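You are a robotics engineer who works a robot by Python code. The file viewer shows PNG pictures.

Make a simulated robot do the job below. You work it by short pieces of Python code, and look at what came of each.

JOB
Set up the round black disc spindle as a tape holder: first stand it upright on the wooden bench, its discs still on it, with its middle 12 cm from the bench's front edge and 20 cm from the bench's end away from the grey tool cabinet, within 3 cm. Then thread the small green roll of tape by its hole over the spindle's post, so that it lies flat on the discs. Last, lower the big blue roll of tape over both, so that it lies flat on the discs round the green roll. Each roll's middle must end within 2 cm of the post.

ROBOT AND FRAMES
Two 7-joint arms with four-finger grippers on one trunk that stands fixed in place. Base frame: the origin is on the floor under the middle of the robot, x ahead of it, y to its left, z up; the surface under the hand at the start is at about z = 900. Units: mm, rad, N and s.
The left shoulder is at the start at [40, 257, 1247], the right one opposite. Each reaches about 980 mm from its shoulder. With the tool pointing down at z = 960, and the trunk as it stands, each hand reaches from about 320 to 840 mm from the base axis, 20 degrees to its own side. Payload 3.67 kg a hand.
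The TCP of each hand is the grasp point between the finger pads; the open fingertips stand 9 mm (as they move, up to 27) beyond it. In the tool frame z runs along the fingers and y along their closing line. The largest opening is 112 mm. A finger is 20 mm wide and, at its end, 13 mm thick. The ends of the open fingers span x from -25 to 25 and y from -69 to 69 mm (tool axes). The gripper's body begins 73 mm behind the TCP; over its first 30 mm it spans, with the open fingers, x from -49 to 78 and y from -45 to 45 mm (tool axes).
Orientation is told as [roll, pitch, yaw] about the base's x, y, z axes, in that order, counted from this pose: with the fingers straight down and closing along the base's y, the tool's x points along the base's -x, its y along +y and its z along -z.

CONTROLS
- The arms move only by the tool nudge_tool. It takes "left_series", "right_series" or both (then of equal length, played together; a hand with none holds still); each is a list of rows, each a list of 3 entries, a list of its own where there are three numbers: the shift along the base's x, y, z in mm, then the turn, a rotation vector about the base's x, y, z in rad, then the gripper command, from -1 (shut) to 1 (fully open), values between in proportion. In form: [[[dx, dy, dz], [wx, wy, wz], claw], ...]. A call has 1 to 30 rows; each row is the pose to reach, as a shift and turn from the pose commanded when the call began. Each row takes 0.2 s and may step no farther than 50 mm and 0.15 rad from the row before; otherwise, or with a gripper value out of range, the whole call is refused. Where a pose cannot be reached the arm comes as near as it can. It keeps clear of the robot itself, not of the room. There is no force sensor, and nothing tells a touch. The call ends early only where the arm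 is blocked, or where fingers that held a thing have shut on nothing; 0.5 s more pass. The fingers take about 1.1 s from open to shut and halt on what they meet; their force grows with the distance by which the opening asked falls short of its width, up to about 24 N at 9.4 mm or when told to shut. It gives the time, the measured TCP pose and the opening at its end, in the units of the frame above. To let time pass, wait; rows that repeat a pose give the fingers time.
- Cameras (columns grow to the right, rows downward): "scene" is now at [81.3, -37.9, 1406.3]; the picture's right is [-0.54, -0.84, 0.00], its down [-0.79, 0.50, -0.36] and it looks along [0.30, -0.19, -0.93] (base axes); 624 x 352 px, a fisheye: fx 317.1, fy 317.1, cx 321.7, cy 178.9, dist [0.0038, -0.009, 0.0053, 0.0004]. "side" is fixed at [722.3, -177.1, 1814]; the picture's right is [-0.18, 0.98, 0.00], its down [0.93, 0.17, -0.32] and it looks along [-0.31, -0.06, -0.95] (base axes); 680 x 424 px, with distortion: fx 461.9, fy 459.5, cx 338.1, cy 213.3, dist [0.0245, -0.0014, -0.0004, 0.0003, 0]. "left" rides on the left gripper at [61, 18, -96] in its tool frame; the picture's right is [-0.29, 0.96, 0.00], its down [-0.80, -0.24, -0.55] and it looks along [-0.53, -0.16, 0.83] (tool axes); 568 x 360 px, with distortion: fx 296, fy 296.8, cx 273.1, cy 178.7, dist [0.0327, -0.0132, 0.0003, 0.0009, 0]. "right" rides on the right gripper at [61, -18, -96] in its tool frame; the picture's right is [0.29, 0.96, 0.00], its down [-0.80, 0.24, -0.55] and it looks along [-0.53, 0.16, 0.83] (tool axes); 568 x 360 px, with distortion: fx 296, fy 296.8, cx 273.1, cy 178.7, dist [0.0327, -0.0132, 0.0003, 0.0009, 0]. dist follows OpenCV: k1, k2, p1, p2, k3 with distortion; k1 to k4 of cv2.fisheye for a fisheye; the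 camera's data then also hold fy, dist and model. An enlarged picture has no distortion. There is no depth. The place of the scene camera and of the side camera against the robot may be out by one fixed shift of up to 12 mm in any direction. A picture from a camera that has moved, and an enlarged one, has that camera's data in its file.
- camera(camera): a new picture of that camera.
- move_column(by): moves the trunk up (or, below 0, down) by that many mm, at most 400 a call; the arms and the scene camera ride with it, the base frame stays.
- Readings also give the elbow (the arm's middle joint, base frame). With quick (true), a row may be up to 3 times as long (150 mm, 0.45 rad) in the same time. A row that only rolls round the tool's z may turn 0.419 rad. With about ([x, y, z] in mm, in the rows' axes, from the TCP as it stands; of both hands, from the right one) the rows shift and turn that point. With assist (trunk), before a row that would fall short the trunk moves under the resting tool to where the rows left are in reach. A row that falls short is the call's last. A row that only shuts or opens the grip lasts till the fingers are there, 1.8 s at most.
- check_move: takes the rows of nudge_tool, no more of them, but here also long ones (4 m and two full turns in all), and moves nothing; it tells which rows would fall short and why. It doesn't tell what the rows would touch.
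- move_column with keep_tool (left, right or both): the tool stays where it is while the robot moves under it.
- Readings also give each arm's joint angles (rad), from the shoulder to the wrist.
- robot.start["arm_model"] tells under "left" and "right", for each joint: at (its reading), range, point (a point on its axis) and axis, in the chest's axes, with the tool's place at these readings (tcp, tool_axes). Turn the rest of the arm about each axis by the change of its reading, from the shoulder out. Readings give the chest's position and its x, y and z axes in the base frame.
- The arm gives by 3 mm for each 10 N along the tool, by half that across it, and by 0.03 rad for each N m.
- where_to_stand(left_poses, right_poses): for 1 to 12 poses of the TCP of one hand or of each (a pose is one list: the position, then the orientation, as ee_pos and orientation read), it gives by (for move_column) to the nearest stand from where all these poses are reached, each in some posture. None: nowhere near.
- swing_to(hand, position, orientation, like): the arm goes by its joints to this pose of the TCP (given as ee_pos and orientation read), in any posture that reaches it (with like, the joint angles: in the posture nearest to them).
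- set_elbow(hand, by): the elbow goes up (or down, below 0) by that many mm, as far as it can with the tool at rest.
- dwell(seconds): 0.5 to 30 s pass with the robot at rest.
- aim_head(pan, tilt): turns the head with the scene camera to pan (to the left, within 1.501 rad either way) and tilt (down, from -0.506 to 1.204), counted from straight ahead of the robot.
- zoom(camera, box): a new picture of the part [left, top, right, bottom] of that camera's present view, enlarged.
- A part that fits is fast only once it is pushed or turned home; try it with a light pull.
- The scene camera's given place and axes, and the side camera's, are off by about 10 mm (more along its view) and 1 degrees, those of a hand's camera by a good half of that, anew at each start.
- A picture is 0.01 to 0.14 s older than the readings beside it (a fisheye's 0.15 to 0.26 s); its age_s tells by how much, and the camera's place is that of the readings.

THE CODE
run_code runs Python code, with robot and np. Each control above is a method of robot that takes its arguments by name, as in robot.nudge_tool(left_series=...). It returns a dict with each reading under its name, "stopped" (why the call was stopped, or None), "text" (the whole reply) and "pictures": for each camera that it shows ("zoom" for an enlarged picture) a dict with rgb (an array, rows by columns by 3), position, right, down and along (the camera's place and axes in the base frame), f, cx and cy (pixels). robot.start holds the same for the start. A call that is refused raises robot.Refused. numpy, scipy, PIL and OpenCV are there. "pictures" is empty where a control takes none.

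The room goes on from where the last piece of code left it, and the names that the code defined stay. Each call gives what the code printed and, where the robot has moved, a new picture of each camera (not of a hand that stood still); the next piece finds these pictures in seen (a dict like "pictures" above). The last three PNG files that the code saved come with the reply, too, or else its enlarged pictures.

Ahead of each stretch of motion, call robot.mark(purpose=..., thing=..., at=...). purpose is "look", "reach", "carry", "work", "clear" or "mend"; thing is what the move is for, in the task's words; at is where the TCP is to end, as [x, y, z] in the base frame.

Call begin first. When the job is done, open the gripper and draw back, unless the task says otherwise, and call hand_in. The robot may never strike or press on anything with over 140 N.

Request:
begin()

```text
The code runs in /workdir/runs/start0.
time_s: 0.0
left_ee_pos: [505.6, -43.7, 1171.6]
left_orientation: [-0.001, 0.003, 0.001]
left_opening: 112.0
left_joint angles: [1.834, 0.312, -1.513, 1.609, -1.316, 1.695, -1.822]
left_elbow: [372.3, 329.2, 1337.9]
right_ee_pos: [451.4, -404.6, 1138.3]
right_orientation: [0.002, 0.001, 0.0]
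right_opening: 112.2
right_joint angles: [-0.113, 1.967, 0.23, 2.051, 1.967, -1.48, 0.531]
right_elbow: [87.8, -579.3, 1385.5]
trunk travel left (down, up): [-368.0, 145.0]
chest position: [5.8, -1.5, 1247.2]
chest axes: [[1.0, 0.0, -0.0041], [0.0, 1.0, 0.0018], [0.0041, -0.0018, 1.0]]
head pan, tilt: [-0.567, 1.201]
at 0 s; pictures: scene, right, left, side
```

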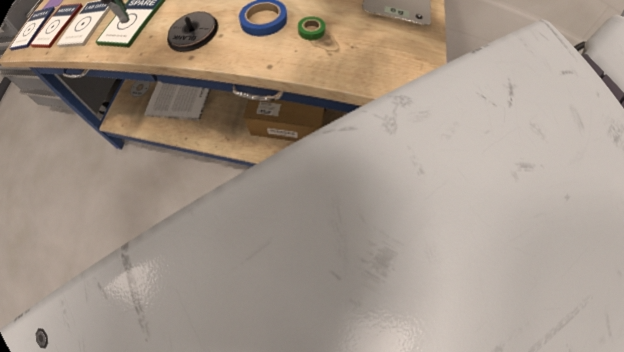

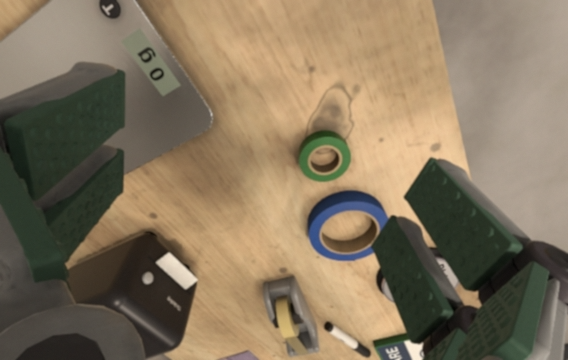

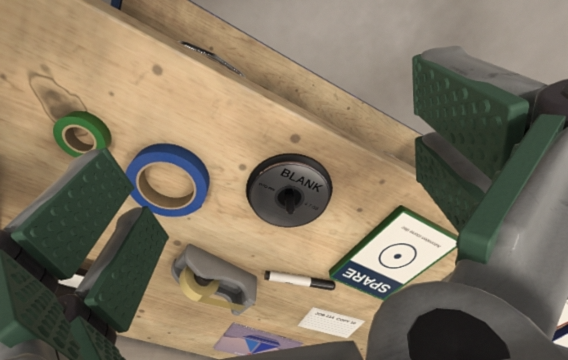

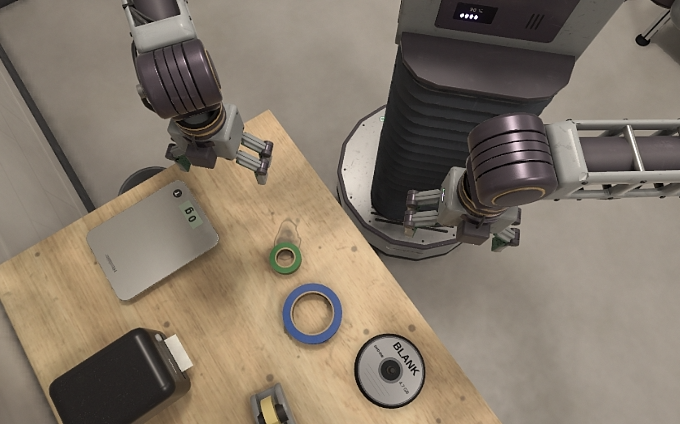

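```python
import cv2, json
from PIL import Image
s=robot.start
print(s.keys())
for k,p in s['pictures'].items():
    print(k,{a:(b if a!='rgb' else b.shape) for a,b in p.items()})
print(s['arm_model'])
def save(p,name,sc=2):
    im=Image.fromarray(np.asarray(p['rgb']).astype(np.uint8)); im=im.resize((im.width*sc,im.height*sc),Image.LANCZOS); im.save(name)
save(s['pictures']['side'],'side.png'); save(s['pictures']['scene'],'scene.png')
```

```text
dict_keys(['stopped', 'text', 'time_s', 'left_ee_pos', 'left_orientation', 'left_opening', 'left_joint angles', 'left_elbow', 'right_ee_pos', 'right_orientation', 'right_opening', 'right_joint angles', 'right_elbow', 'trunk travel left (down, up)', 'chest position', 'chest axes', 'head pan, tilt', 'pictures', 'arm_model'])
scene {'position': array([  81.3,  -37.9, 1406.3]), 'right': array([-5.373e-01, -8.434e-01,  7.000e-04]), 'down': array([-0.7876,  0.5014, -0.3582]), 'along': array([ 0.3017, -0.193 , -0.9336]), 'f': 317.1, 'cx': 321.7, 'cy': 178.9, 'fy': 317.1, 'dist': array([ 0.0038, -0.009 ,  0.0053,  0.0004]), 'model': 'fisheye', 'age_s': 0.22, 'rgb': (352, 624, 3)}
right {'position': array([ 390.3, -421.8, 1233.8]), 'right': array([-0.2894,  0.9573,  0.0026]), 'down': array([0.7976, 0.2397, 0.5535]), 'along': array([ 0.5292,  0.1622, -0.8329]), 'f': 296.0, 'cx': 273.1, 'cy': 178.7, 'fy': 296.8, 'dist': array([ 0.0327, -0.0132,  0.0003,  0.0009,  0.    ]), 'model': 'radial', 'age_s': 0.087, 'rgb': (360, 568, 3)}
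left {'position': array([ 445.1,  -25.4, 1269.8]), 'right': array([0.287 , 0.958 , 0.0015]), 'down': array([ 0.7977, -0.2399,  0.5532]), 'along': array([ 0.5302, -0.1576, -0.833 ]), 'f': 296.0, 'cx': 273.1, 'cy': 178.7, 'fy': 296.8, 'dist': array([ 0.0327, -0.0132,  0.0003,  0.0009,  0.    ]), 'model': 'radial', 'age_s': 0.09, 'rgb': (360, 568, 3)}
side {'position': array([ 722.3, -177.1, 1814. ]), 'right': array([-0.1773,  0.9841,  0.    ]), 'down': array([ 0.9333,  0.1682, -0.3172]), 'along': array([-0.3122, -0.0563, -0.9484]), 'f': 461.9, 'cx': 338.1, 'cy': 213.3, 'fy': 459.5, 'dist': array([ 0.0245, -0.0014, -0.0004,  0.0003,  0.    ]), 'model': 'radial', 'age_s': 0.083, 'rgb': (424, 680, 3)}
{'left': {'at': [1.83382, 0.31329, -1.51337, 1.60954, -1.3165, 1.69524, -1.82195], 'range': [[-1.15192, 2.96706], [-0.40143, 2.56563], [-2.56563, 2.56563], [0.03491, 2.51327], [-2.86234, 2.86234], [-2.00713, 2.00713], [-3.00197, 3.00197]], 'point': [[34.8, 183.3, 0.7], [34.8, 258.8, 0.6], [131.6, 291.3, 27.0], [366.5, 336.6, 93.1], [427.9, 222.5, 117.8], [494.7, -38.5, 152.7], [495.1, -38.6, 97.7]], 'axis': [[0.0, -1.0, 0.0018], [-0.264, 0.0018, 0.9645], [-0.9176, -0.3086, -0.2505], [0.2806, -0.0563, -0.9582], [-0.2459, 0.9607, -0.1285], [0.9685, 0.2488, 0.0065], [-0.0074, 0.0026, 1.0]], 'slides': [False, False, False, False, False, False, False], 'tcp': [496.3, -39.1, -68.8], 'tool_axes': [[-1.0, -0.0002, -0.0074], [-0.0002, 1.0, -0.0026], [0.0074, -0.0026, -1.0]]}, 'right': {'at': [-0.1131, 1.96629, 0.23108, 2.05076, 1.96629, -1.48021, 0.53058], 'range': [[-1.15192, 2.96706], [-0.40143, 2.56563], [-2.56563, 2.56563], [0.03491, 2.51327], [-2.86234, 2.86234], [-2.00713, 2.00713], [-3.00197, 3.00197]], 'point': [[34.8, -178.8, 1.4], [34.8, -254.3, 1.5], [39.3, -351.5, 42.1], [81.6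, -575.5, 140.1], [207.5, -536.2, 141.8], [440.9, -399.2, 118.6], [441.3, -399.3, 63.6]], 'axis': [[0.0, -1.0, 0.0018], [-0.9941, 0.0002, 0.1088], [0.0419, -0.9221, 0.3847], [-0.1299, 0.3768, 0.9172], [0.8593, 0.5042, -0.0854], [0.5065, -0.8622, 0.0059], [0.0073, -0.0026, -1.0]], 'slides': [False, False, False, False, False, False, False], 'tcp': [442.6, -399.8, -102.9], 'tool_axes': [[-1.0, -0.0005, -0.0073], [-0.0005, 1.0, -0.0026], [0.0073, -0.0026, -1.0]]}}
at 0 s; pictures: side.png, scene.png
```

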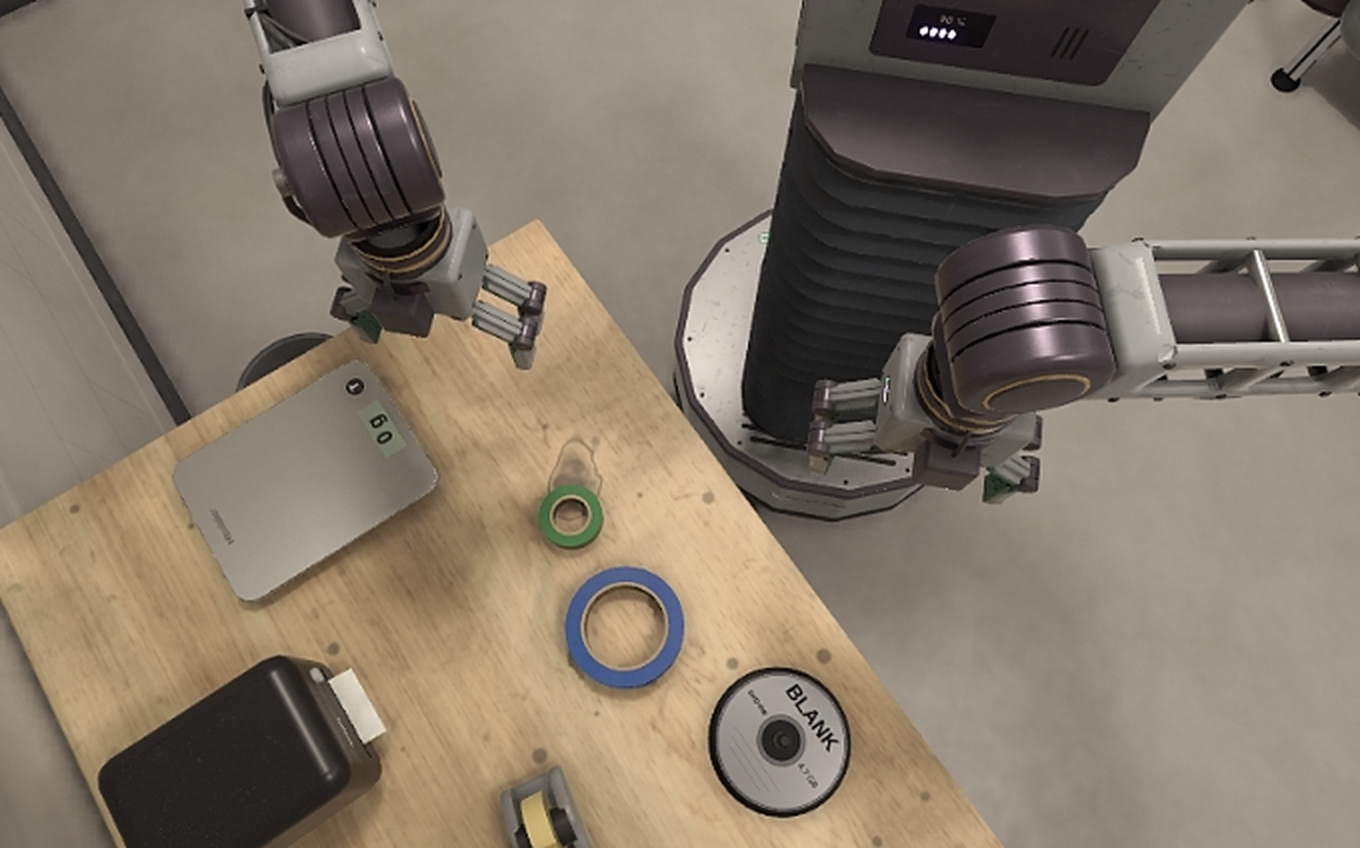

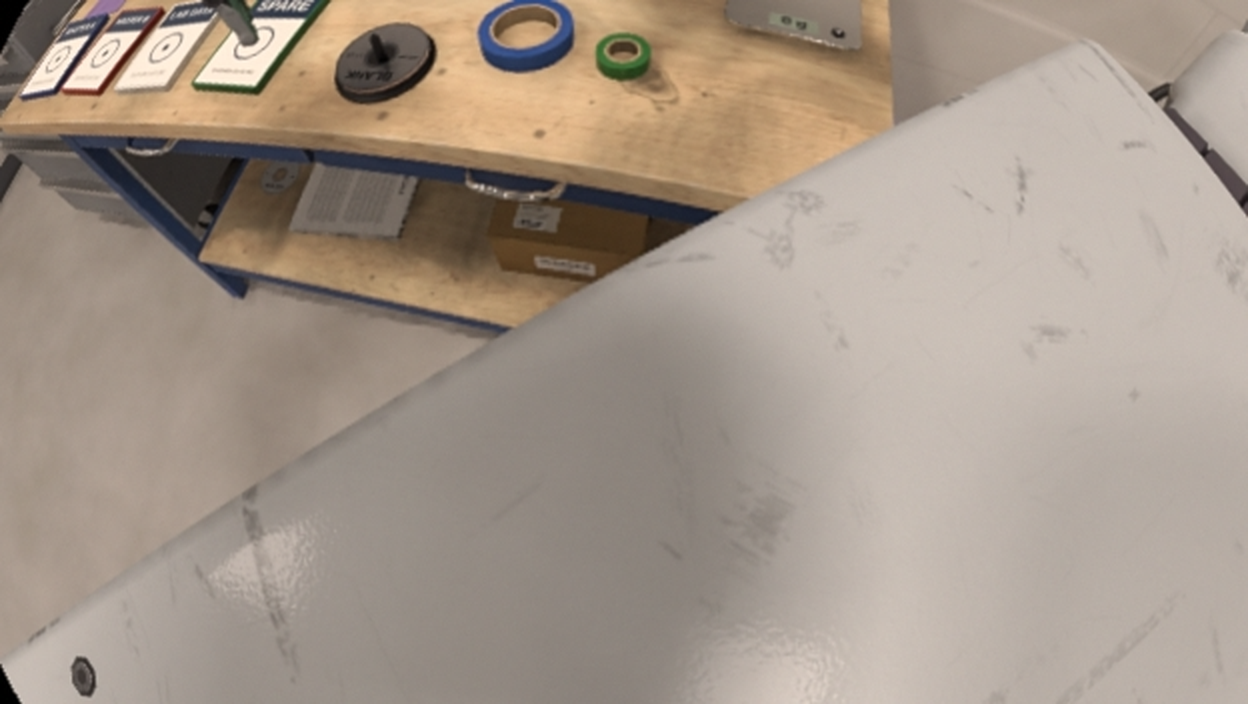

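```python
Z={}
def zoom(cam,box,name):
    r=robot.zoom(camera=cam,box=box); p=r['pictures']['zoom']; Z[name]=p
    Image.fromarray(np.asarray(p['rgb']).astype(np.uint8)).save(name+'.png')
    print(name,{a:(b if a!='rgb' else b.shape) for a,b in p.items()})
    return p
zoom('scene',[0,0,160,120],'sc_cab')
zoom('left',[235,140,345,240],'l_sp')
zoom('scene',[155,0,235,60],'sc_sp')
```

```text
sc_cab {'position': array([  81.3,  -37.9, 1406.3]), 'right': array([-5.373e-01, -8.434e-01,  7.000e-04]), 'down': array([-0.7876,  0.5014, -0.3582]), 'along': array([ 0.3017, -0.193 , -0.9336]), 'f': 321.9, 'cx': 690.3, 'cy': 690.3, 'age_s': 0.22, 'rgb': (624, 624, 3)}
l_sp {'position': array([ 445.1,  -25.4, 1269.8]), 'right': array([0.287 , 0.958 , 0.0015]), 'down': array([ 0.7977, -0.2399,  0.5532]), 'along': array([ 0.5302, -0.1576, -0.833 ]), 'f': 1062.3, 'cx': 223.5, 'cy': 138.2, 'age_s': 0.09, 'rgb': (357, 568, 3)}
sc_sp {'position': array([  81.3,  -37.9, 1406.3]), 'right': array([-5.373e-01, -8.434e-01,  7.000e-04]), 'down': array([-0.7876,  0.5014, -0.3582]), 'along': array([ 0.3017, -0.193 , -0.9336]), 'f': 1699.1, 'cx': 1124.8, 'cy': 1259.2, 'age_s': 0.22, 'rgb': (624, 624, 3)}
at 0 s; pictures: sc_cab.png, l_sp.png, sc_sp.png
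```

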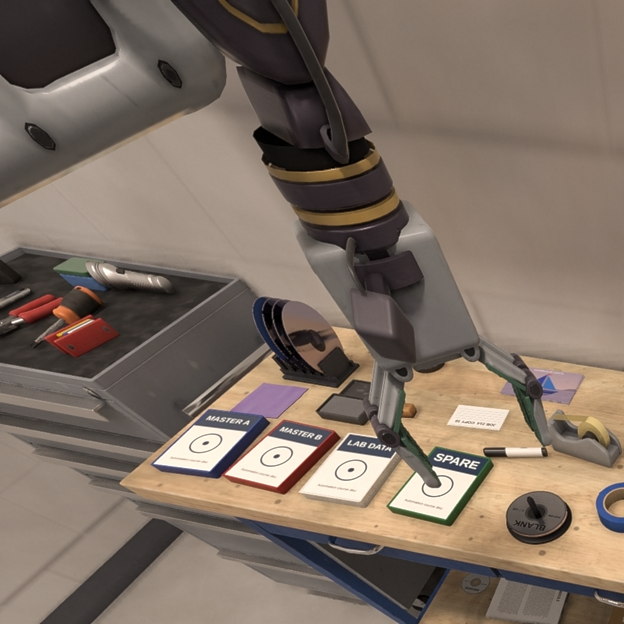

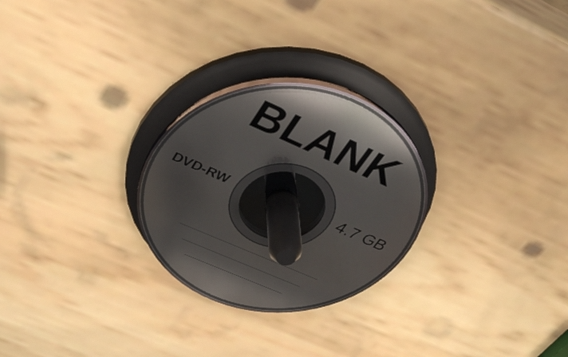

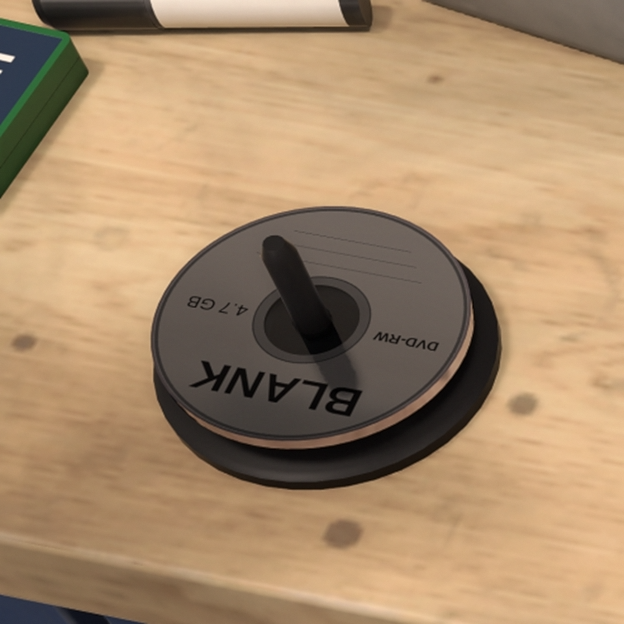

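```python
zoom('side',[255,225,355,355],'s_rolls')
zoom('side',[340,320,440,420],'s_sp')
zoom('scene',[230,0,340,55],'sc_rolls')
```

```text
s_rolls {'position': array([ 722.3, -177.1, 1814. ]), 'right': array([-0.1773,  0.9841,  0.    ]), 'down': array([ 0.9333,  0.1682, -0.3172]), 'along': array([-0.3122, -0.0563, -0.9484]), 'f': 1500.1, 'cx': 447.4, 'cy': -38.3, 'age_s': 0.083, 'rgb': (423, 680, 3)}
s_sp {'position': array([ 722.3, -177.1, 1814. ]), 'right': array([-0.1773,  0.9841,  0.    ]), 'down': array([ 0.9333,  0.1682, -0.3172]), 'along': array([-0.3122, -0.0563, -0.9484]), 'f': 1958.3, 'cx': 120.4, 'cy': -453.7, 'age_s': 0.083, 'rgb': (423, 680, 3)}
sc_rolls {'position': array([  81.3,  -37.9, 1406.3]), 'right': array([-5.373e-01, -8.434e-01,  7.000e-04]), 'down': array([-0.7876,  0.5014, -0.3582]), 'along': array([ 0.3017, -0.193 , -0.9336]), 'f': 1560.5, 'cx': 522.8, 'cy': 1143.6, 'age_s': 0.22, 'rgb': (624, 624, 3)}
at 0 s; pictures: s_rolls.png, s_sp.png, sc_rolls.png
```

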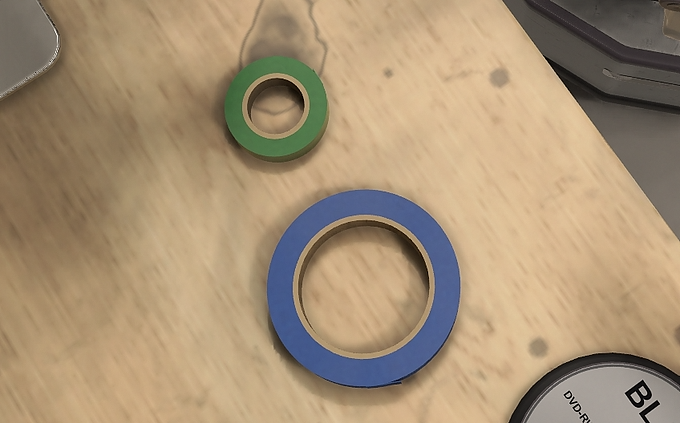

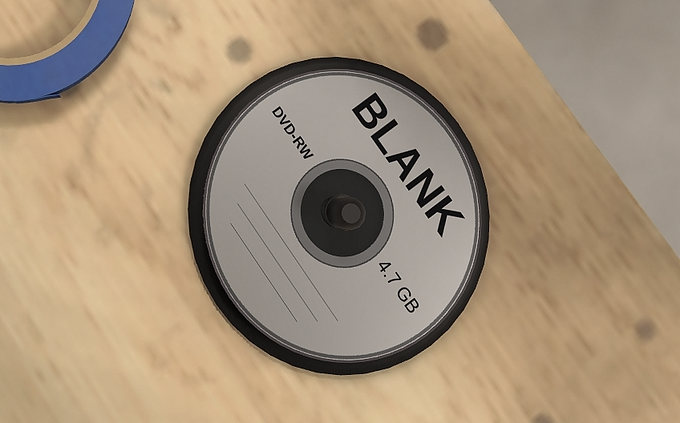

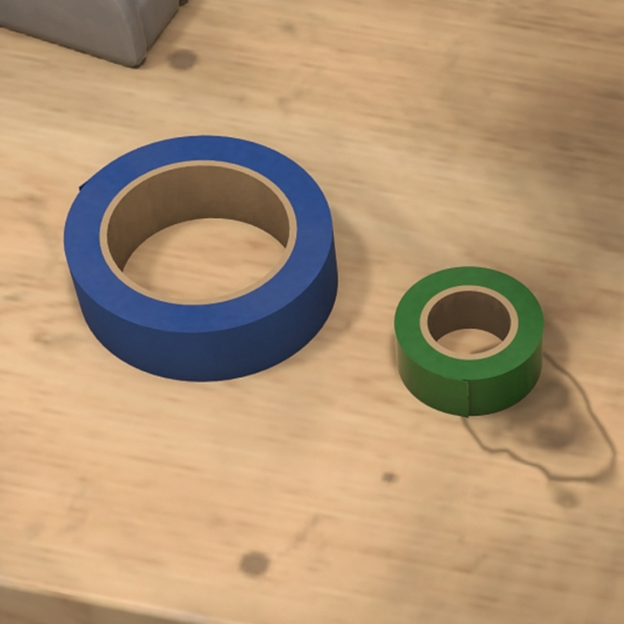

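```python
zoom('right',[270,115,410,270],'r_rolls')
zoom('left',[30,80,220,225],'l_rolls')
zoom('side',[200,90,360,250],'s_corner')
```

```text
r_rolls {'position': array([ 390.3, -421.8, 1233.8]), 'right': array([-0.2894,  0.9573,  0.0026]), 'down': array([0.7976, 0.2397, 0.5535]), 'along': array([ 0.5292,  0.1622, -0.8329]), 'f': 685.7, 'cx': 130.1, 'cy': 147.0, 'age_s': 0.087, 'rgb': (357, 568, 3)}
l_rolls {'position': array([ 445.1,  -25.4, 1269.8]), 'right': array([0.287 , 0.958 , 0.0015]), 'down': array([ 0.7977, -0.2399,  0.5532]), 'along': array([ 0.5302, -0.1576, -0.833 ]), 'f': 733.9, 'cx': 646.9, 'cy': 243.0, 'age_s': 0.09, 'rgb': (357, 568, 3)}
s_corner {'position': array([ 722.3, -177.1, 1814. ]), 'right': array([-0.1773,  0.9841,  0.    ]), 'down': array([ 0.9333,  0.1682, -0.3172]), 'along': array([-0.3122, -0.0563, -0.9484]), 'f': 1217.5, 'cx': 492.7, 'cy': 326.0, 'age_s': 0.083, 'rgb': (423, 680, 3)}
at 0 s; pictures: r_rolls.png, l_rolls.png, s_corner.png
```

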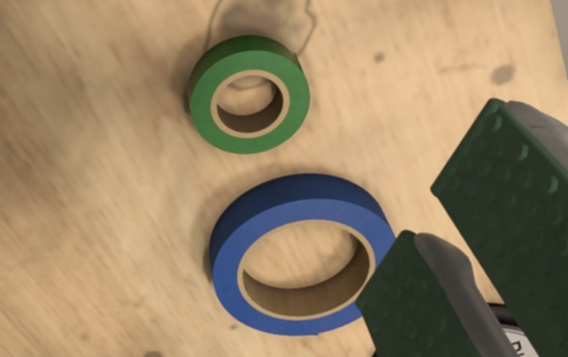

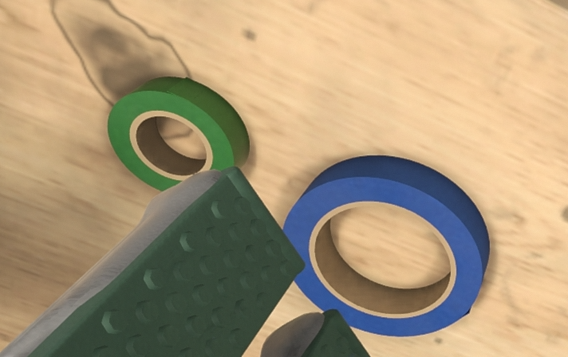

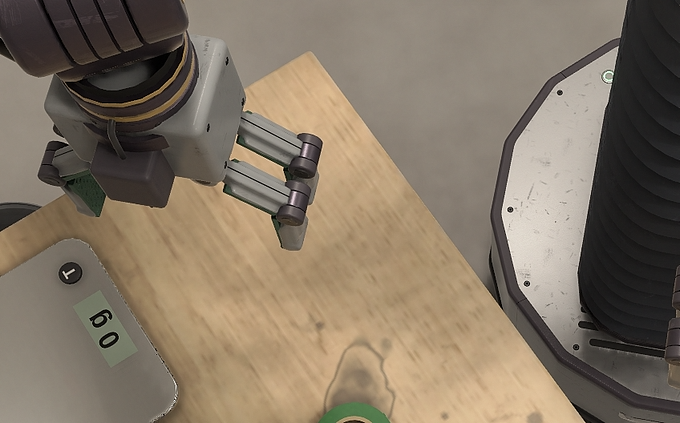

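```python
from scipy.optimize import least_squares
from scipy.spatial.transform import Rotation as Rot
for k in ['scene','side','left','right']: Z[k+'0']=s['pictures'][k]
def camray(p,uv):
    uv=np.array(uv,float).reshape(-1,1,2)
    K=np.array([[p['f'],0,p['cx']],[0,p.get('fy',p['f']),p['cy']],[0,0,1]])
    if 'dist' in p and p.get('model')=='fisheye': n=cv2.fisheye.undistortPoints(uv,K,np.array(p['dist']))
    elif 'dist' in p: n=cv2.undistortPoints(uv,K,np.array(p['dist']))
    else: n=cv2.undistortPoints(uv,K,None)
    n=n.reshape(-1,2); d=np.c_[n,np.ones(len(n))]
    return d/np.linalg.norm(d,axis=1,keepdims=True)
def camR(p):
    M=np.array([p['right'],p['down'],p['along']]).T
    u,_,vt=np.linalg.svd(M); return u@vt
def rawray(p,uv): return np.array(p['position']),(camR(p)@camray(p,uv).T).T
def onz(ray,z):
    o,d=ray; return o+d*((z-o[2])/d[:,2:3])
def tri(rays):
    A=np.zeros((3,3));b=np.zeros(3)
    for o,d in rays:
        d=d.ravel();M=np.eye(3)-np.outer(d,d);A+=M;b+=M@o
    X=np.linalg.solve(A,b)
    return X,[round(float(np.linalg.norm(np.cross(X-o,d.ravel()))),1) for o,d in rays]
obs={'A':[('s_rolls',(499,77)),('sc_rolls',(254,563)),('r_rolls',(502,74)),('left0',(157.5,70.5))],
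'B':[('s_rolls',(388,73)),('sc_rolls',(389,477)),('r_rolls',(379,58)),('l_rolls',(248,35))],
'C':[('s_sp',(238,49)),('sc_sp',(523,403)),('l_sp',(114,97))],
'D':[('s_sp',(431,34)),('sc_sp',(342,533)),('left0',(295,138))],
'E':[('s_sp',(645,329)),('sc_sp',(23,342)),('l_sp',(532,249))],
'F':[('side0',(270,378)),('sc_rolls',(182,59)),('right0',(283,270))],
'tip':[('s_sp',(350,212)),('sc_sp',(272,241)),('l_sp',(286,256))]}
np.set_printoptions(precision=2,suppress=True,linewidth=160)
for k,v in obs.items():
    print(k,tri([rawray(Z[n],uv) for n,uv in v]))
    for n,uv in v: print('   ',n,onz(rawray(Z[n],uv),900))
zoom('right',[350,140,568,360],'r_f1')
zoom('right',[0,40,160,300],'r_f2')
zoom('side',[395,160,535,260],'s_lg')
```

```text
A (array([ 494.65, -182.51,  914.3 ]), [3.4, 7.1, 3.2, 6.5])
    s_rolls [[ 490.64 -186.02  900.  ]]
    sc_rolls [[ 516.   -186.08  900.  ]]
    r_rolls [[ 498.01 -175.92  900.  ]]
    left0 [[ 491.64 -183.64  900.  ]]
B (array([ 504.06, -249.86,  914.1 ]), [3.9, 7.0, 2.3, 7.0])
    s_rolls [[ 500.44 -254.93  900.  ]]
    sc_rolls [[ 525.04 -255.08  900.  ]]
    r_rolls [[ 508.72 -245.05  900.  ]]
    l_rolls [[ 500.41 -253.21  900.  ]]
C (array([ 647.73, -132.63,  917.47]), [4.9, 6.7, 8.9])
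    s_sp [[ 648.41 -136.27  900.  ]]
    sc_sp [[ 678.65 -136.66  900.  ]]
    l_sp [[ 648.36 -132.29  900.  ]]
D (array([624.98, -49.82, 918.87]), [5.0, 6.1, 8.9])
    s_sp [[626.33 -51.03 900.  ]]
    sc_sp [[655.67 -50.06 900.  ]]
    left0 [[625.04 -47.34 900.  ]]
E (array([729.95,  21.78, 960.19]), [18.8, 9.5, 9.8])
    s_sp [[733.64  56.33 900.  ]]
    sc_sp [[816.24  18.99 900.  ]]
    l_sp [[777.64  20.21 900.  ]]
F (array([ 762.14, -293.2 ,  917.99]), [2.7, 5.4, 5.2])
    side0 [[ 763.1  -298.35  900.  ]]
    sc_rolls [[ 795.79 -302.06  900.  ]]
    right0 [[ 774.97 -287.12  900.  ]]
tip (array([707.5 , -80.26, 965.17]), [4.0, 7.7, 9.5])
    s_sp [[708.71 -76.47 900.  ]]
    sc_sp [[815.64 -87.29 900.  ]]
    l_sp [[749.73 -86.66 900.  ]]
r_f1 {'position': array([ 390.3, -421.8, 1233.8]), 'right': array([-0.29,  0.96,  0.  ]), 'down': array([0.8 , 0.24, 0.55]), 'along': array([ 0.53,  0.16, -0.83]), 'f': 487.4, 'cx': 90.1, 'cy': 63.2, 'age_s': 0.087, 'rgb': (357, 568, 3)}
r_f2 {'position': array([ 390.3, -421.8, 1233.8]), 'right': array([-0.29,  0.96,  0.  ]), 'down': array([0.8 , 0.24, 0.55]), 'along': array([ 0.53,  0.16, -0.83]), 'f': 411.6, 'cx': 403.3, 'cy': 190.5, 'age_s': 0.087, 'rgb': (357, 568, 3)}
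s_lg {'position': array([ 722.3, -177.1, 1814. ]), 'right': array([-0.18,  0.98,  0.  ]), 'down': array([ 0.93,  0.17, -0.32]), 'along': array([-0.31, -0.06, -0.95]), 'f': 1947.2, 'cx': -193.1, 'cy': 225.6, 'age_s': 0.083, 'rgb': (423, 680, 3)}
at 0 s; pictures: r_f1.png, r_f2.png, s_lg.png
```

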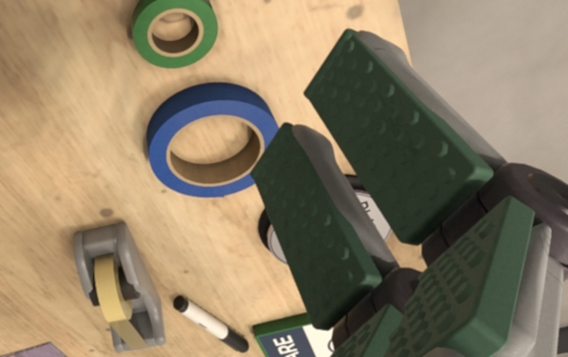

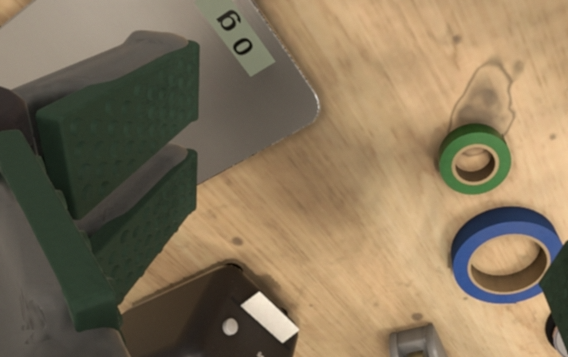

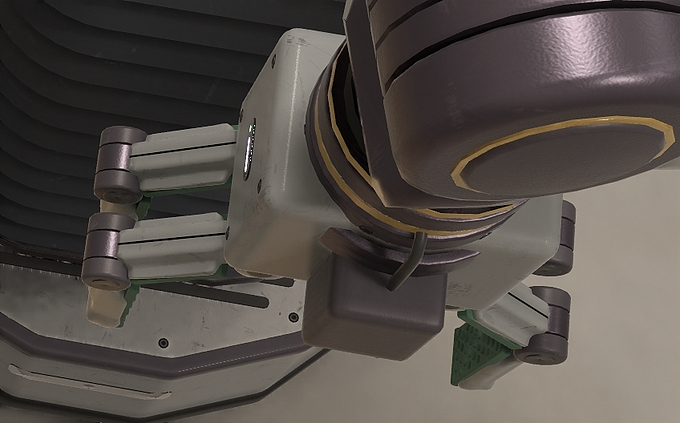

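```python
def Rtool(rpy): return Rot.from_euler('xyz',rpy).as_matrix()@np.diag([-1.,1,-1])
def rawproj(p,X):
    c=(np.atleast_2d(X)-p['position'])@camR(p); return np.c_[p['f']*c[:,0]/c[:,2]+p['cx'],p['f']*c[:,1]/c[:,2]+p['cy']]
Rr=Rtool(s['right_orientation']);Pr=np.array(s['right_ee_pos'])
Rl=Rtool(s['left_orientation']);Pl=np.array(s['left_ee_pos'])
print('cam in tool',Rr.T@(Z['right0']['position']-Pr),Rl.T@(Z['left0']['position']-Pl))
for y,n in((56,'r_f1'),(-56,'r_f2')):
    print(n,rawproj(Z[n],np.array([Pr+Rr@[x,y,9] for x in (25,5,-5,-25)])))
for n,pts,y in (('r_f1',[(350,29),(305,93),(286,123),(251,174),(493,172),(420,243),(382,278),(320,328)],56),('r_f2',[(198,42),(198,120),(196,150),(196,208),(50,113),(75,222)],-56)):
    o,d=rawray(Z[n],pts); o=Rr.T@(o-Pr); d=d@Rr
    print(n,o+d*((y-o[1])/d[:,1:2]))
zoom('left',[400,30,568,260],'l_f1')
zoom('left',[0,140,190,360],'l_f2')
zoom('side',[0,90,290,300],'s_end')
```

```text
cam in tool [ 61.2  -17.01 -95.47] [ 60.78  18.26 -98.04]
r_f1 [[335.56  15.95]
 [293.35  80.32]
 [274.76 108.68]
 [241.67 159.15]]
r_f2 [[206.24  32.33]
 [203.59 106.87]
 [202.44 139.03]
 [200.44 195.25]]
r_f1 [[ 25.5   56.     1.78]
 [  6.05  56.     2.14]
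 [ -3.77  56.     1.63]
 [-23.41  56.     1.63]
 [ 27.16  56.   -44.02]
 [ 10.08  56.   -44.36]
 [ -0.34  56.   -44.33]
 [-20.04  56.   -43.23]]
r_f2 [[ 23.84 -56.     4.25]
 [  2.64 -56.     5.53]
 [ -6.27 -56.     4.74]
 [-27.69 -56.     5.89]
 [ 26.51 -56.   -43.74]
 [  6.37 -56.   -42.74]]
l_f1 {'position': array([ 445.1,  -25.4, 1269.8]), 'right': array([0.29, 0.96, 0.  ]), 'down': array([ 0.8 , -0.24,  0.55]), 'along': array([ 0.53, -0.16, -0.83]), 'f': 466.1, 'cx': 111.0, 'cy': 230.8, 'age_s': 0.09, 'rgb': (357, 568, 3)}
l_f2 {'position': array([ 445.1,  -25.4, 1269.8]), 'right': array([0.29, 0.96, 0.  ]), 'down': array([ 0.8 , -0.24,  0.55]), 'along': array([ 0.53, -0.16, -0.83]), 'f': 487.1, 'cx': 477.4, 'cy': 63.3, 'age_s': 0.09, 'rgb': (357, 568, 3)}
s_end {'position': array([ 722.3, -177.1, 1814. ]), 'right': array([-0.18,  0.98,  0.  ]), 'down': array([ 0.93,  0.17, -0.32]), 'along': array([-0.31, -0.06, -0.95]), 'f': 928.3, 'cx': 691.1, 'cy': 248.3, 'age_s': 0.083, 'rgb': (423, 680, 3)}
at 0 s; pictures: l_f1.png, l_f2.png, s_end.png
```

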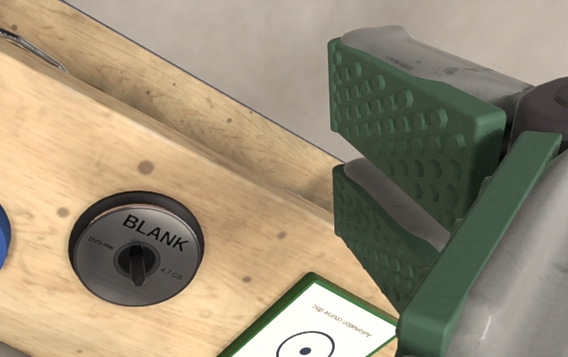

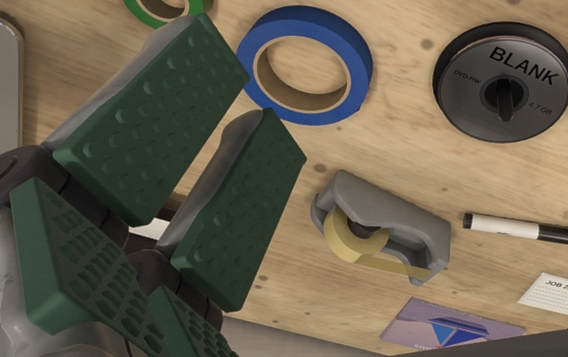

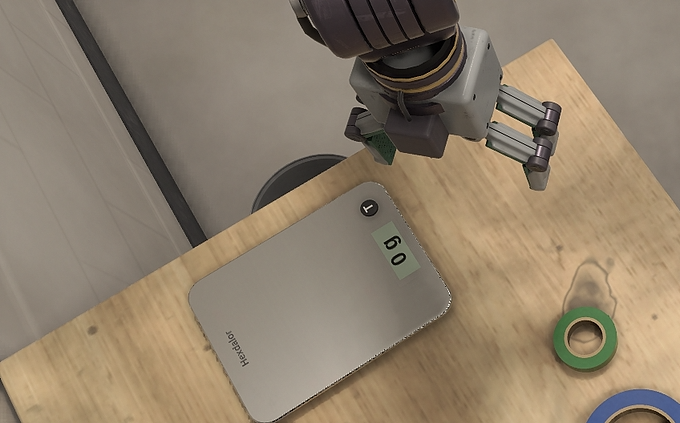

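```python
def mask(p,kind):
    im=cv2.GaussianBlur(np.asarray(p['rgb']).astype(np.float32),(0,0),0.7);r,g,b=im[...,0],im[...,1],im[...,2]
    if kind=='blue': return (b-r)>-8 if False else ((b-r)>2)&(b>g)
    if kind=='green': return ((g-r)>0)&((g-b)>12)
    if kind=='dark': return (r-b)<35
def contours(p,kind,seed):
    m=mask(p,kind).astype(np.uint8)
    n,lab=cv2.connectedComponents(m); m=(lab==lab[seed[1],seed[0]]).astype(np.uint8)
    m=cv2.resize(m*255,None,fx=4,fy=4,interpolation=cv2.INTER_LINEAR)>127
    cs,h=cv2.findContours(m.astype(np.uint8),cv2.RETR_CCOMP,cv2.CHAIN_APPROX_NONE)
    cs=sorted(cs,key=lambda c:-cv2.contourArea(c))
    out=[]
    for c in cs[:2]:
        c=(c.reshape(-1,2)+0.5)/4-0.5; out.append(c[np.linspace(0,len(c)-1,60).astype(int)])
    return out
E=[]
spec=[('s_rolls','blue',(280,290),None),('s_rolls','green',(234,105),None),('sc_rolls','blue',(82,240),None),('sc_rolls','green',(407,322),None),
('r_rolls','blue',(225,270),lambda c:c[:,0]<345),('r_rolls','green',(200,100),None),('l_f2','blue',(360,70),lambda c:c[:,0]>285),('l_rolls','green',(120,120),lambda c:c[:,1]<160)]
vis={}
for n,kind,seed,flt in spec:
    cs=contours(Z[n],kind,seed)
    for t,c in zip(('sil','core'),cs):
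        if n in('l_rolls','l_f2','r_rolls') and kind+n!='greenr_rolls': continue
        E.append((n,kind,t,c))
        v=vis.setdefault(n,np.asarray(Z[n]['rgb']).astype(np.uint8).copy())
        for q in c: cv2.circle(v,(int(round(q[0])),int(round(q[1]))),1,(255,0,0),-1)
W=np.zeros((624+423,1300,3),np.uint8);W[:624,:624]=vis['sc_rolls'];W[624:,:680]=vis['s_rolls'];W[:357,630:630+568]=vis['r_rolls']
Image.fromarray(W).save('v.png')
```

```text
at 0 s; pictures: v.png
```

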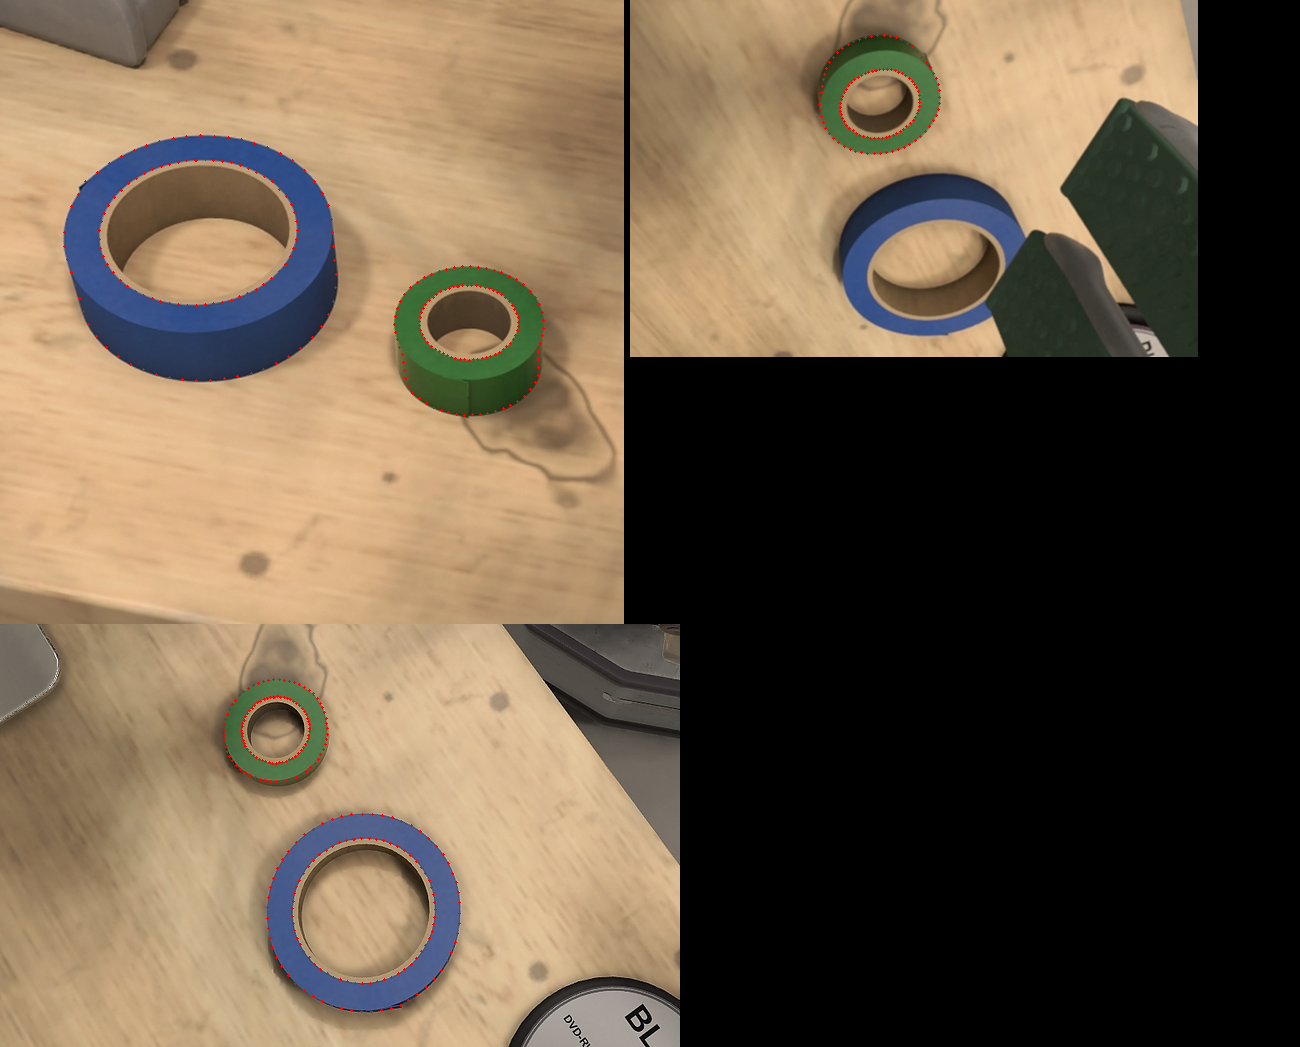

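```python
def camof(n):
    if n.startswith('sc'): return 'scene'
    if n.startswith('s'): return 'side'
    return 'left' if n[0]=='l' else 'right'
E=[e for e in E if not (e[0]=='s_rolls' and e[1]=='green' and e[2]=='sil')]
E.append(('l_rolls','blue','core',contours(Z['l_rolls'],'blue',(470,270))[1]))
E.append(('r_rolls','blue','core',np.array([(238,270),(310,220),(300,321)])))
E.append(('r_rolls','blue','sil',np.array([(209,253),(305,173),(300,335)])))
E.append(('l_rolls','blue','sil',np.array([(382,155),(490,255),(400,336)])))
E.append(('l_rolls','green','sil',np.array([(108,127),(168,77),(249,142)])))
for n,pts in (('sc_sp',[(151,342),(333,206),(472,298),(275,440)]),('s_sp',[(203,213),(341,70),(479,213),(342,360)]),('l_sp',[(137,197),(282,82),(428,185),(285,312)])):
    E.append((n,'disc','core',np.array(pts)))
for n,pts in (('s_sp',[(188,205),(338,57),(490,213),(340,375)]),('sc_sp',[(501,345),(297,489),(154,375)]),('l_sp',[(125,180),(287,46),(437,170)])):
    E.append((n,'base','sil',np.array(pts)))
E.append(('s_rolls','blue','hole',np.array([(298,286),(364,220),(430,286),(364,353)])))
E.append(('sc_rolls','blue','hole',np.array([(106,235),(203,165),(290,229)])))
E.append(('s_rolls','green','hole',np.array([(248,106),(276,78),(304,106),(276,134)])))
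E.append(('sc_rolls','green','hole',np.array([(427,322),(469,291),(511,322),(469,354)])))
obs['E']=[('s_sp',(540,421)),('sc_sp',(23,342)),('l_sp',(532,249))]
obs['D']=[('s_sp',(431,34)),('sc_sp',(342,533)),('l_f1',(146,168))]
obs['F']=[('side0',(270,378)),('sc_rolls',(182,59)),('r_f1',(107,212)),('l_f2',(320,168))]
FT=[('r_f1',Pr,Rr,1,[(350,29),(305,93),(286,123),(251,174)]),('r_f2',Pr,Rr,-1,[(198,42),(198,120),(196,150),(196,208)]),
('l_f1',Pl,Rl,1,[(330,40),(331,128),(333,166),(335,234)]),('l_f2',Pl,Rl,-1,[(205,14),(250,78),(271,108),(306,158)])]
P0={'scene':np.zeros(6),'side':np.zeros(6),'left':np.zeros(6),'right':np.zeros(6),'zt':np.array([905.]),
'blue':np.array([625,-240,36,56,41,38.]),'green':np.array([530,-315,24,31,19,16.]),'sp':np.array([705,-80,15,65,6,60.]),'ft':np.array([56,8.])}
for k in 'ABCDEF': P0[k]=onz(rawray(Z[obs[k][0][0]],obs[k][0][1]),905)[0,:2]
def pack(P): return np.concatenate([P[k] for k in P])
def unpack(x,T):
    o={};i=0
    for k in T: o[k]=x[i:i+len(T[k])];i+=len(T[k])
    return o
_c={}
def cpose(p,c):
    R=camR(p); return np.array(p['position'])+R@c[:3],R@Rot.from_rotvec(c[3:]/1000).as_matrix()
def ray(n,uv,P):
    o,R=cpose(Z[n],P[camof(n)]); return o,camray(Z[n],uv)@R.T
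def proj(n,X,P):
    p=Z[n];o,R=cpose(p,P[camof(n)]);c=(np.atleast_2d(X)-o)@R
    K=np.array([[p['f'],0,p['cx']],[0,p.get('fy',p['f']),p['cy']],[0,0,1]])
    if p.get('model')=='fisheye': return cv2.fisheye.projectPoints(c.reshape(-1,1,3),np.zeros(3),np.zeros(3),K,np.array(p['dist']))[0].reshape(-1,2)
    return cv2.projectPoints(c,np.zeros(3),np.zeros(3),K,np.array(p.get('dist',np.zeros(5))))[0].reshape(-1,2)
def segd(r,c,z0,z1):
    a=onz(r,z0)[:,:2];b=onz(r,z1)[:,:2];t=np.clip(((c-a)*(b-a)).sum(1)/(((b-a)**2).sum(1)+1e-9),0,1)
    return np.linalg.norm(a+(b-a)*t[:,None]-c,axis=1)
def resid(P,parts=False):
    r={};zt=P['zt'][0]
    for c,sp,sa in (('scene',9,12),('side',9,12),('left',3.5,7),('right',3.5,7)): r['prior'+c]=np.r_[P[c][:3]/sp/np.array([1,1,1.5]),P[c][3:]/sa]
    r['ft']=(P['ft']-[56,8])/[0.7,1.2]
    for k in 'ABCDEF':
        r[k]=np.concatenate([(onz(ray(n,uv,P),zt)[0,:2]-P[k])/(1.0 if n.endswith('0') else 0.6) for n,uv in obs[k]])
    r['tip']=np.concatenate([(onz(ray(n,uv,P),zt+P['sp'][5])[0,:2]-P['sp'][:2])/1.0 for n,uv in obs['tip']])
    for i,(n,kind,t,c) in enumerate(E):
        ry=ray(n,c,P);w=0.4*max(1,np.sqrt(len(c)/8))
        if kind in('blue','green'):
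            q=P[kind]
            e=segd(ry,q[:2],zt,zt+q[2])-q[3] if t=='sil' else np.linalg.norm(onz(ry,zt+q[2])[:,:2]-q[:2],axis=1)-q[4 if t=='core' else 5]
        elif kind=='disc': q=P['sp'];e=np.linalg.norm(onz(ry,zt+q[2])[:,:2]-q[:2],axis=1)-60
        else: q=P['sp'];e=segd(ry,q[:2],zt,zt+q[4])-q[3]
        r[f'{i}{n}{kind}{t}']=e/w
    for n,Pp,Rp,sg,pts in FT:
        o,d=ray(n,pts,P);X=np.array([Pp+Rp@[x,sg*P['ft'][0],P['ft'][1]] for x in (24.5,5.5,-5.5,-24.5)])
        r['f'+n]=np.cross(X-o,d).ravel()/1.0
    return r if parts else np.concatenate(list(r.values()))
sol=least_squares(lambda x:resid(unpack(x,P0)),pack(P0),loss='soft_l1',f_scale=2)
P=unpack(sol.x,P0);SD=unpack(np.sqrt(np.diag(np.linalg.pinv(sol.jac.T@sol.jac))),P0)
for k in P: print(k,P[k],SD[k])
print({k:round(float(np.sqrt((v**2).mean())),2) for k,v in resid(P,True).items()})
```

```text
scene [ -1.8    4.07  -5.78 -15.65  15.24  -8.96] [2.53 1.42 2.26 2.07 2.91 2.73]
side [-0.68  2.45  3.19 -4.83  3.54 -4.45] [4.82 4.53 2.2  5.05 5.21 2.91]
left [  2.13  -1.48   5.23 -12.36  -0.2   -2.15] [0.56 0.81 1.52 2.5  2.45 2.25]
right [ 0.24 -2.04  3.33  5.65 -8.26  2.34] [0.66 0.81 1.53 2.56 3.25 2.89]
zt [899.72] [1.74]
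blue [ 639.62 -238.23   24.74   55.98   41.2    38.16] [0.94 0.74 0.23 0.15 0.11 0.18]
green [ 543.54 -312.24   18.85   30.66   20.37   17.26] [0.9  0.71 0.29 0.14 0.09 0.16]
sp [714.23 -77.86  16.88  66.17   2.62  49.8 ] [1.07 0.85 0.37 0.24 1.32 0.73]
ft [56.2  7.4] [0.54 1.17]
A [ 496.94 -182.3 ] [0.96 0.82]
B [ 506.71 -250.76] [0.93 0.78]
C [ 653.71 -131.82] [1.05 0.82]
D [631.14 -46.92] [1.09 0.84]
E [782.78  20.47] [1.37 1.12]
F [ 767.16 -293.47] [1.28 1.04]
{'priorscene': 0.85, 'priorside': 0.29, 'priorleft': 0.89, 'priorright': 0.7, 'ft': 0.41, 'A': 0.57, 'B': 0.43, 'C': 0.27, 'D': 0.29, 'E': 0.71, 'F': 0.53, 'tip': 0.46, '0s_rollsbluesil': 0.27, '1s_rollsbluecore': 0.16, '2s_rollsgreencore': 0.19, '3sc_rollsbluesil': 0.22, '4sc_rollsbluecore': 0.13, '5sc_rollsgreensil': 0.59, '6sc_rollsgreencore': 0.12, '7r_rollsgreensil': 0.49, '8r_rollsgreencore': 0.18, '9l_rollsbluecore': 0.17, '10r_rollsbluecore': 1.78, '11r_rollsbluesil': 0.77, '12l_rollsbluesil': 0.89, '13l_rollsgreensil': 0.45, '14sc_spdisccore': 0.93, '15s_spdisccore': 1.3, '16l_spdisccore': 0.38, '17s_spbasesil': 1.19, '18sc_spbasesil': 0.4, '19l_spbasesil': 0.11, '20s_rollsbluehole': 0.79, '21sc_rollsbluehole': 0.5, '22s_rollsgreenhole': 0.87, '23sc_rollsgreenhole': 0.67, 'fr_f1': 0.28, 'fr_f2': 0.38, 'fl_f1': 0.33, 'fl_f2': 0.2}
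at 0 s; pictures: none, as the robot has not moved
```

```python
zt=P['zt'][0]
fe=np.vstack([onz(ray('s_corner',[(311,51),(585,422)],P),zt),onz(ray('s_sp',[(489,0),(679,258)],P),zt),onz(ray('s_rolls',[(503,0),(679,241)],P),zt)])[:,:2]
ee=np.vstack([onz(ray('s_end',[(552,39),(0,361),(205,243),(503,68)],P),zt)])[:,:2]
print(fe,ee)
print('scene edge',onz(ray('sc_sp',[(0,540),(430,615)],P),zt),onz(ray('scene0',[(445,5),(446,60)],P),zt),'right',onz(ray('right0',[(433,0),(465,160)],P),zt))
def line(p):
    m=p.mean(0);d=np.linalg.svd(p-m)[2][0];return m,d
m1,u=line(fe);m2,v=line(ee)
u*=np.sign(u[0]);v*=np.sign(v[0])
t=np.linalg.solve(np.c_[u,-v],m2-m1);corner=m1+t[0]*u
print(corner,u,v,u@v)
target=corner+200*u+120*v;print('target',target)
# post width
for n,pts in (('l_sp',[(266,205),(299,205)]),('sc_sp',[(277,290),(308,275)])):
    o,d=ray(n,pts,P); c=P['sp'][:2]-o[:2]; dd=d[:,:2]/np.linalg.norm(d[:,:2],axis=1,keepdims=True); print(n,dd[:,0]*c[1]-dd[:,1]*c[0])
im=np.asarray(Z['side0']['rgb']).astype(np.uint8).copy()
a=np.linspace(0,2*np.pi,60)
for q in proj('side0',np.c_[target[0]+66*np.cos(a),target[1]+66*np.sin(a),a*0+zt],P): cv2.circle(im,(int(q[0]),int(q[1])),1,(255,0,0),-1)
Image.fromarray(im).save('t.png')
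def rel(p,yaw=0,g=0): return [list(map(float,np.array(p)-Pr)),[0,0,float(yaw)],g]
for yaw in (0,0.5):
    r=robot.check_move(right_series=[rel([650,-230,1060],yaw),rel([729,-78,1010],yaw),rel([729,-78,948],yaw),rel([729,-78,1000],yaw),rel([630,-240,1000],yaw),rel([target[0]+15,target[1],1000],yaw),rel([target[0]+15,target[1],948],yaw)])
    print(r['text'])
```

```text
[[ 214.28 -423.58]
 [ 491.61 -143.68]
 [ 611.51  -23.14]
 [ 706.3    72.26]
 [ 446.91 -188.09]
 [ 577.06  -58.17]] [[ 214.86 -424.08]
 [ 668.05 -878.52]
 [ 513.78 -721.59]
 [ 260.17 -468.89]]
scene edge [[693.53  62.41 899.72]
 [578.91 -58.85 899.72]] [[ 475.73 -689.11  899.72]
 [ 323.66 -533.83  899.72]] right [[ 362.45 -273.57  899.72]
 [ 502.38 -136.85  899.72]]
[ 214.4  -423.08] [0.7  0.71] [ 0.71 -0.71] -0.00455295115431576
target [ 440.08 -366.08]
l_sp [ 6.71 -6.92]
sc_sp [-6.55  6.14]
right hand would fall short: row 2, 3, 4, 5 (row 2: joint 1, 2 at its end (1 is at the shoulder); short by 156.0 mm and 0.0 rad; another posture of the arm reaches the last pose; with assist the robot looks for a place from which the rows are in reach)
right hand would fall short: row 2, 3, 4, 5 (row 2: joint 1, 2 at its end (1 is at the shoulder); short by 156.0 mm and 0.0 rad; another posture of the arm reaches the last pose; with assist the robot looks for a place from which the rows are in reach)
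at 0 s; pictures: scene, side, t.png
```

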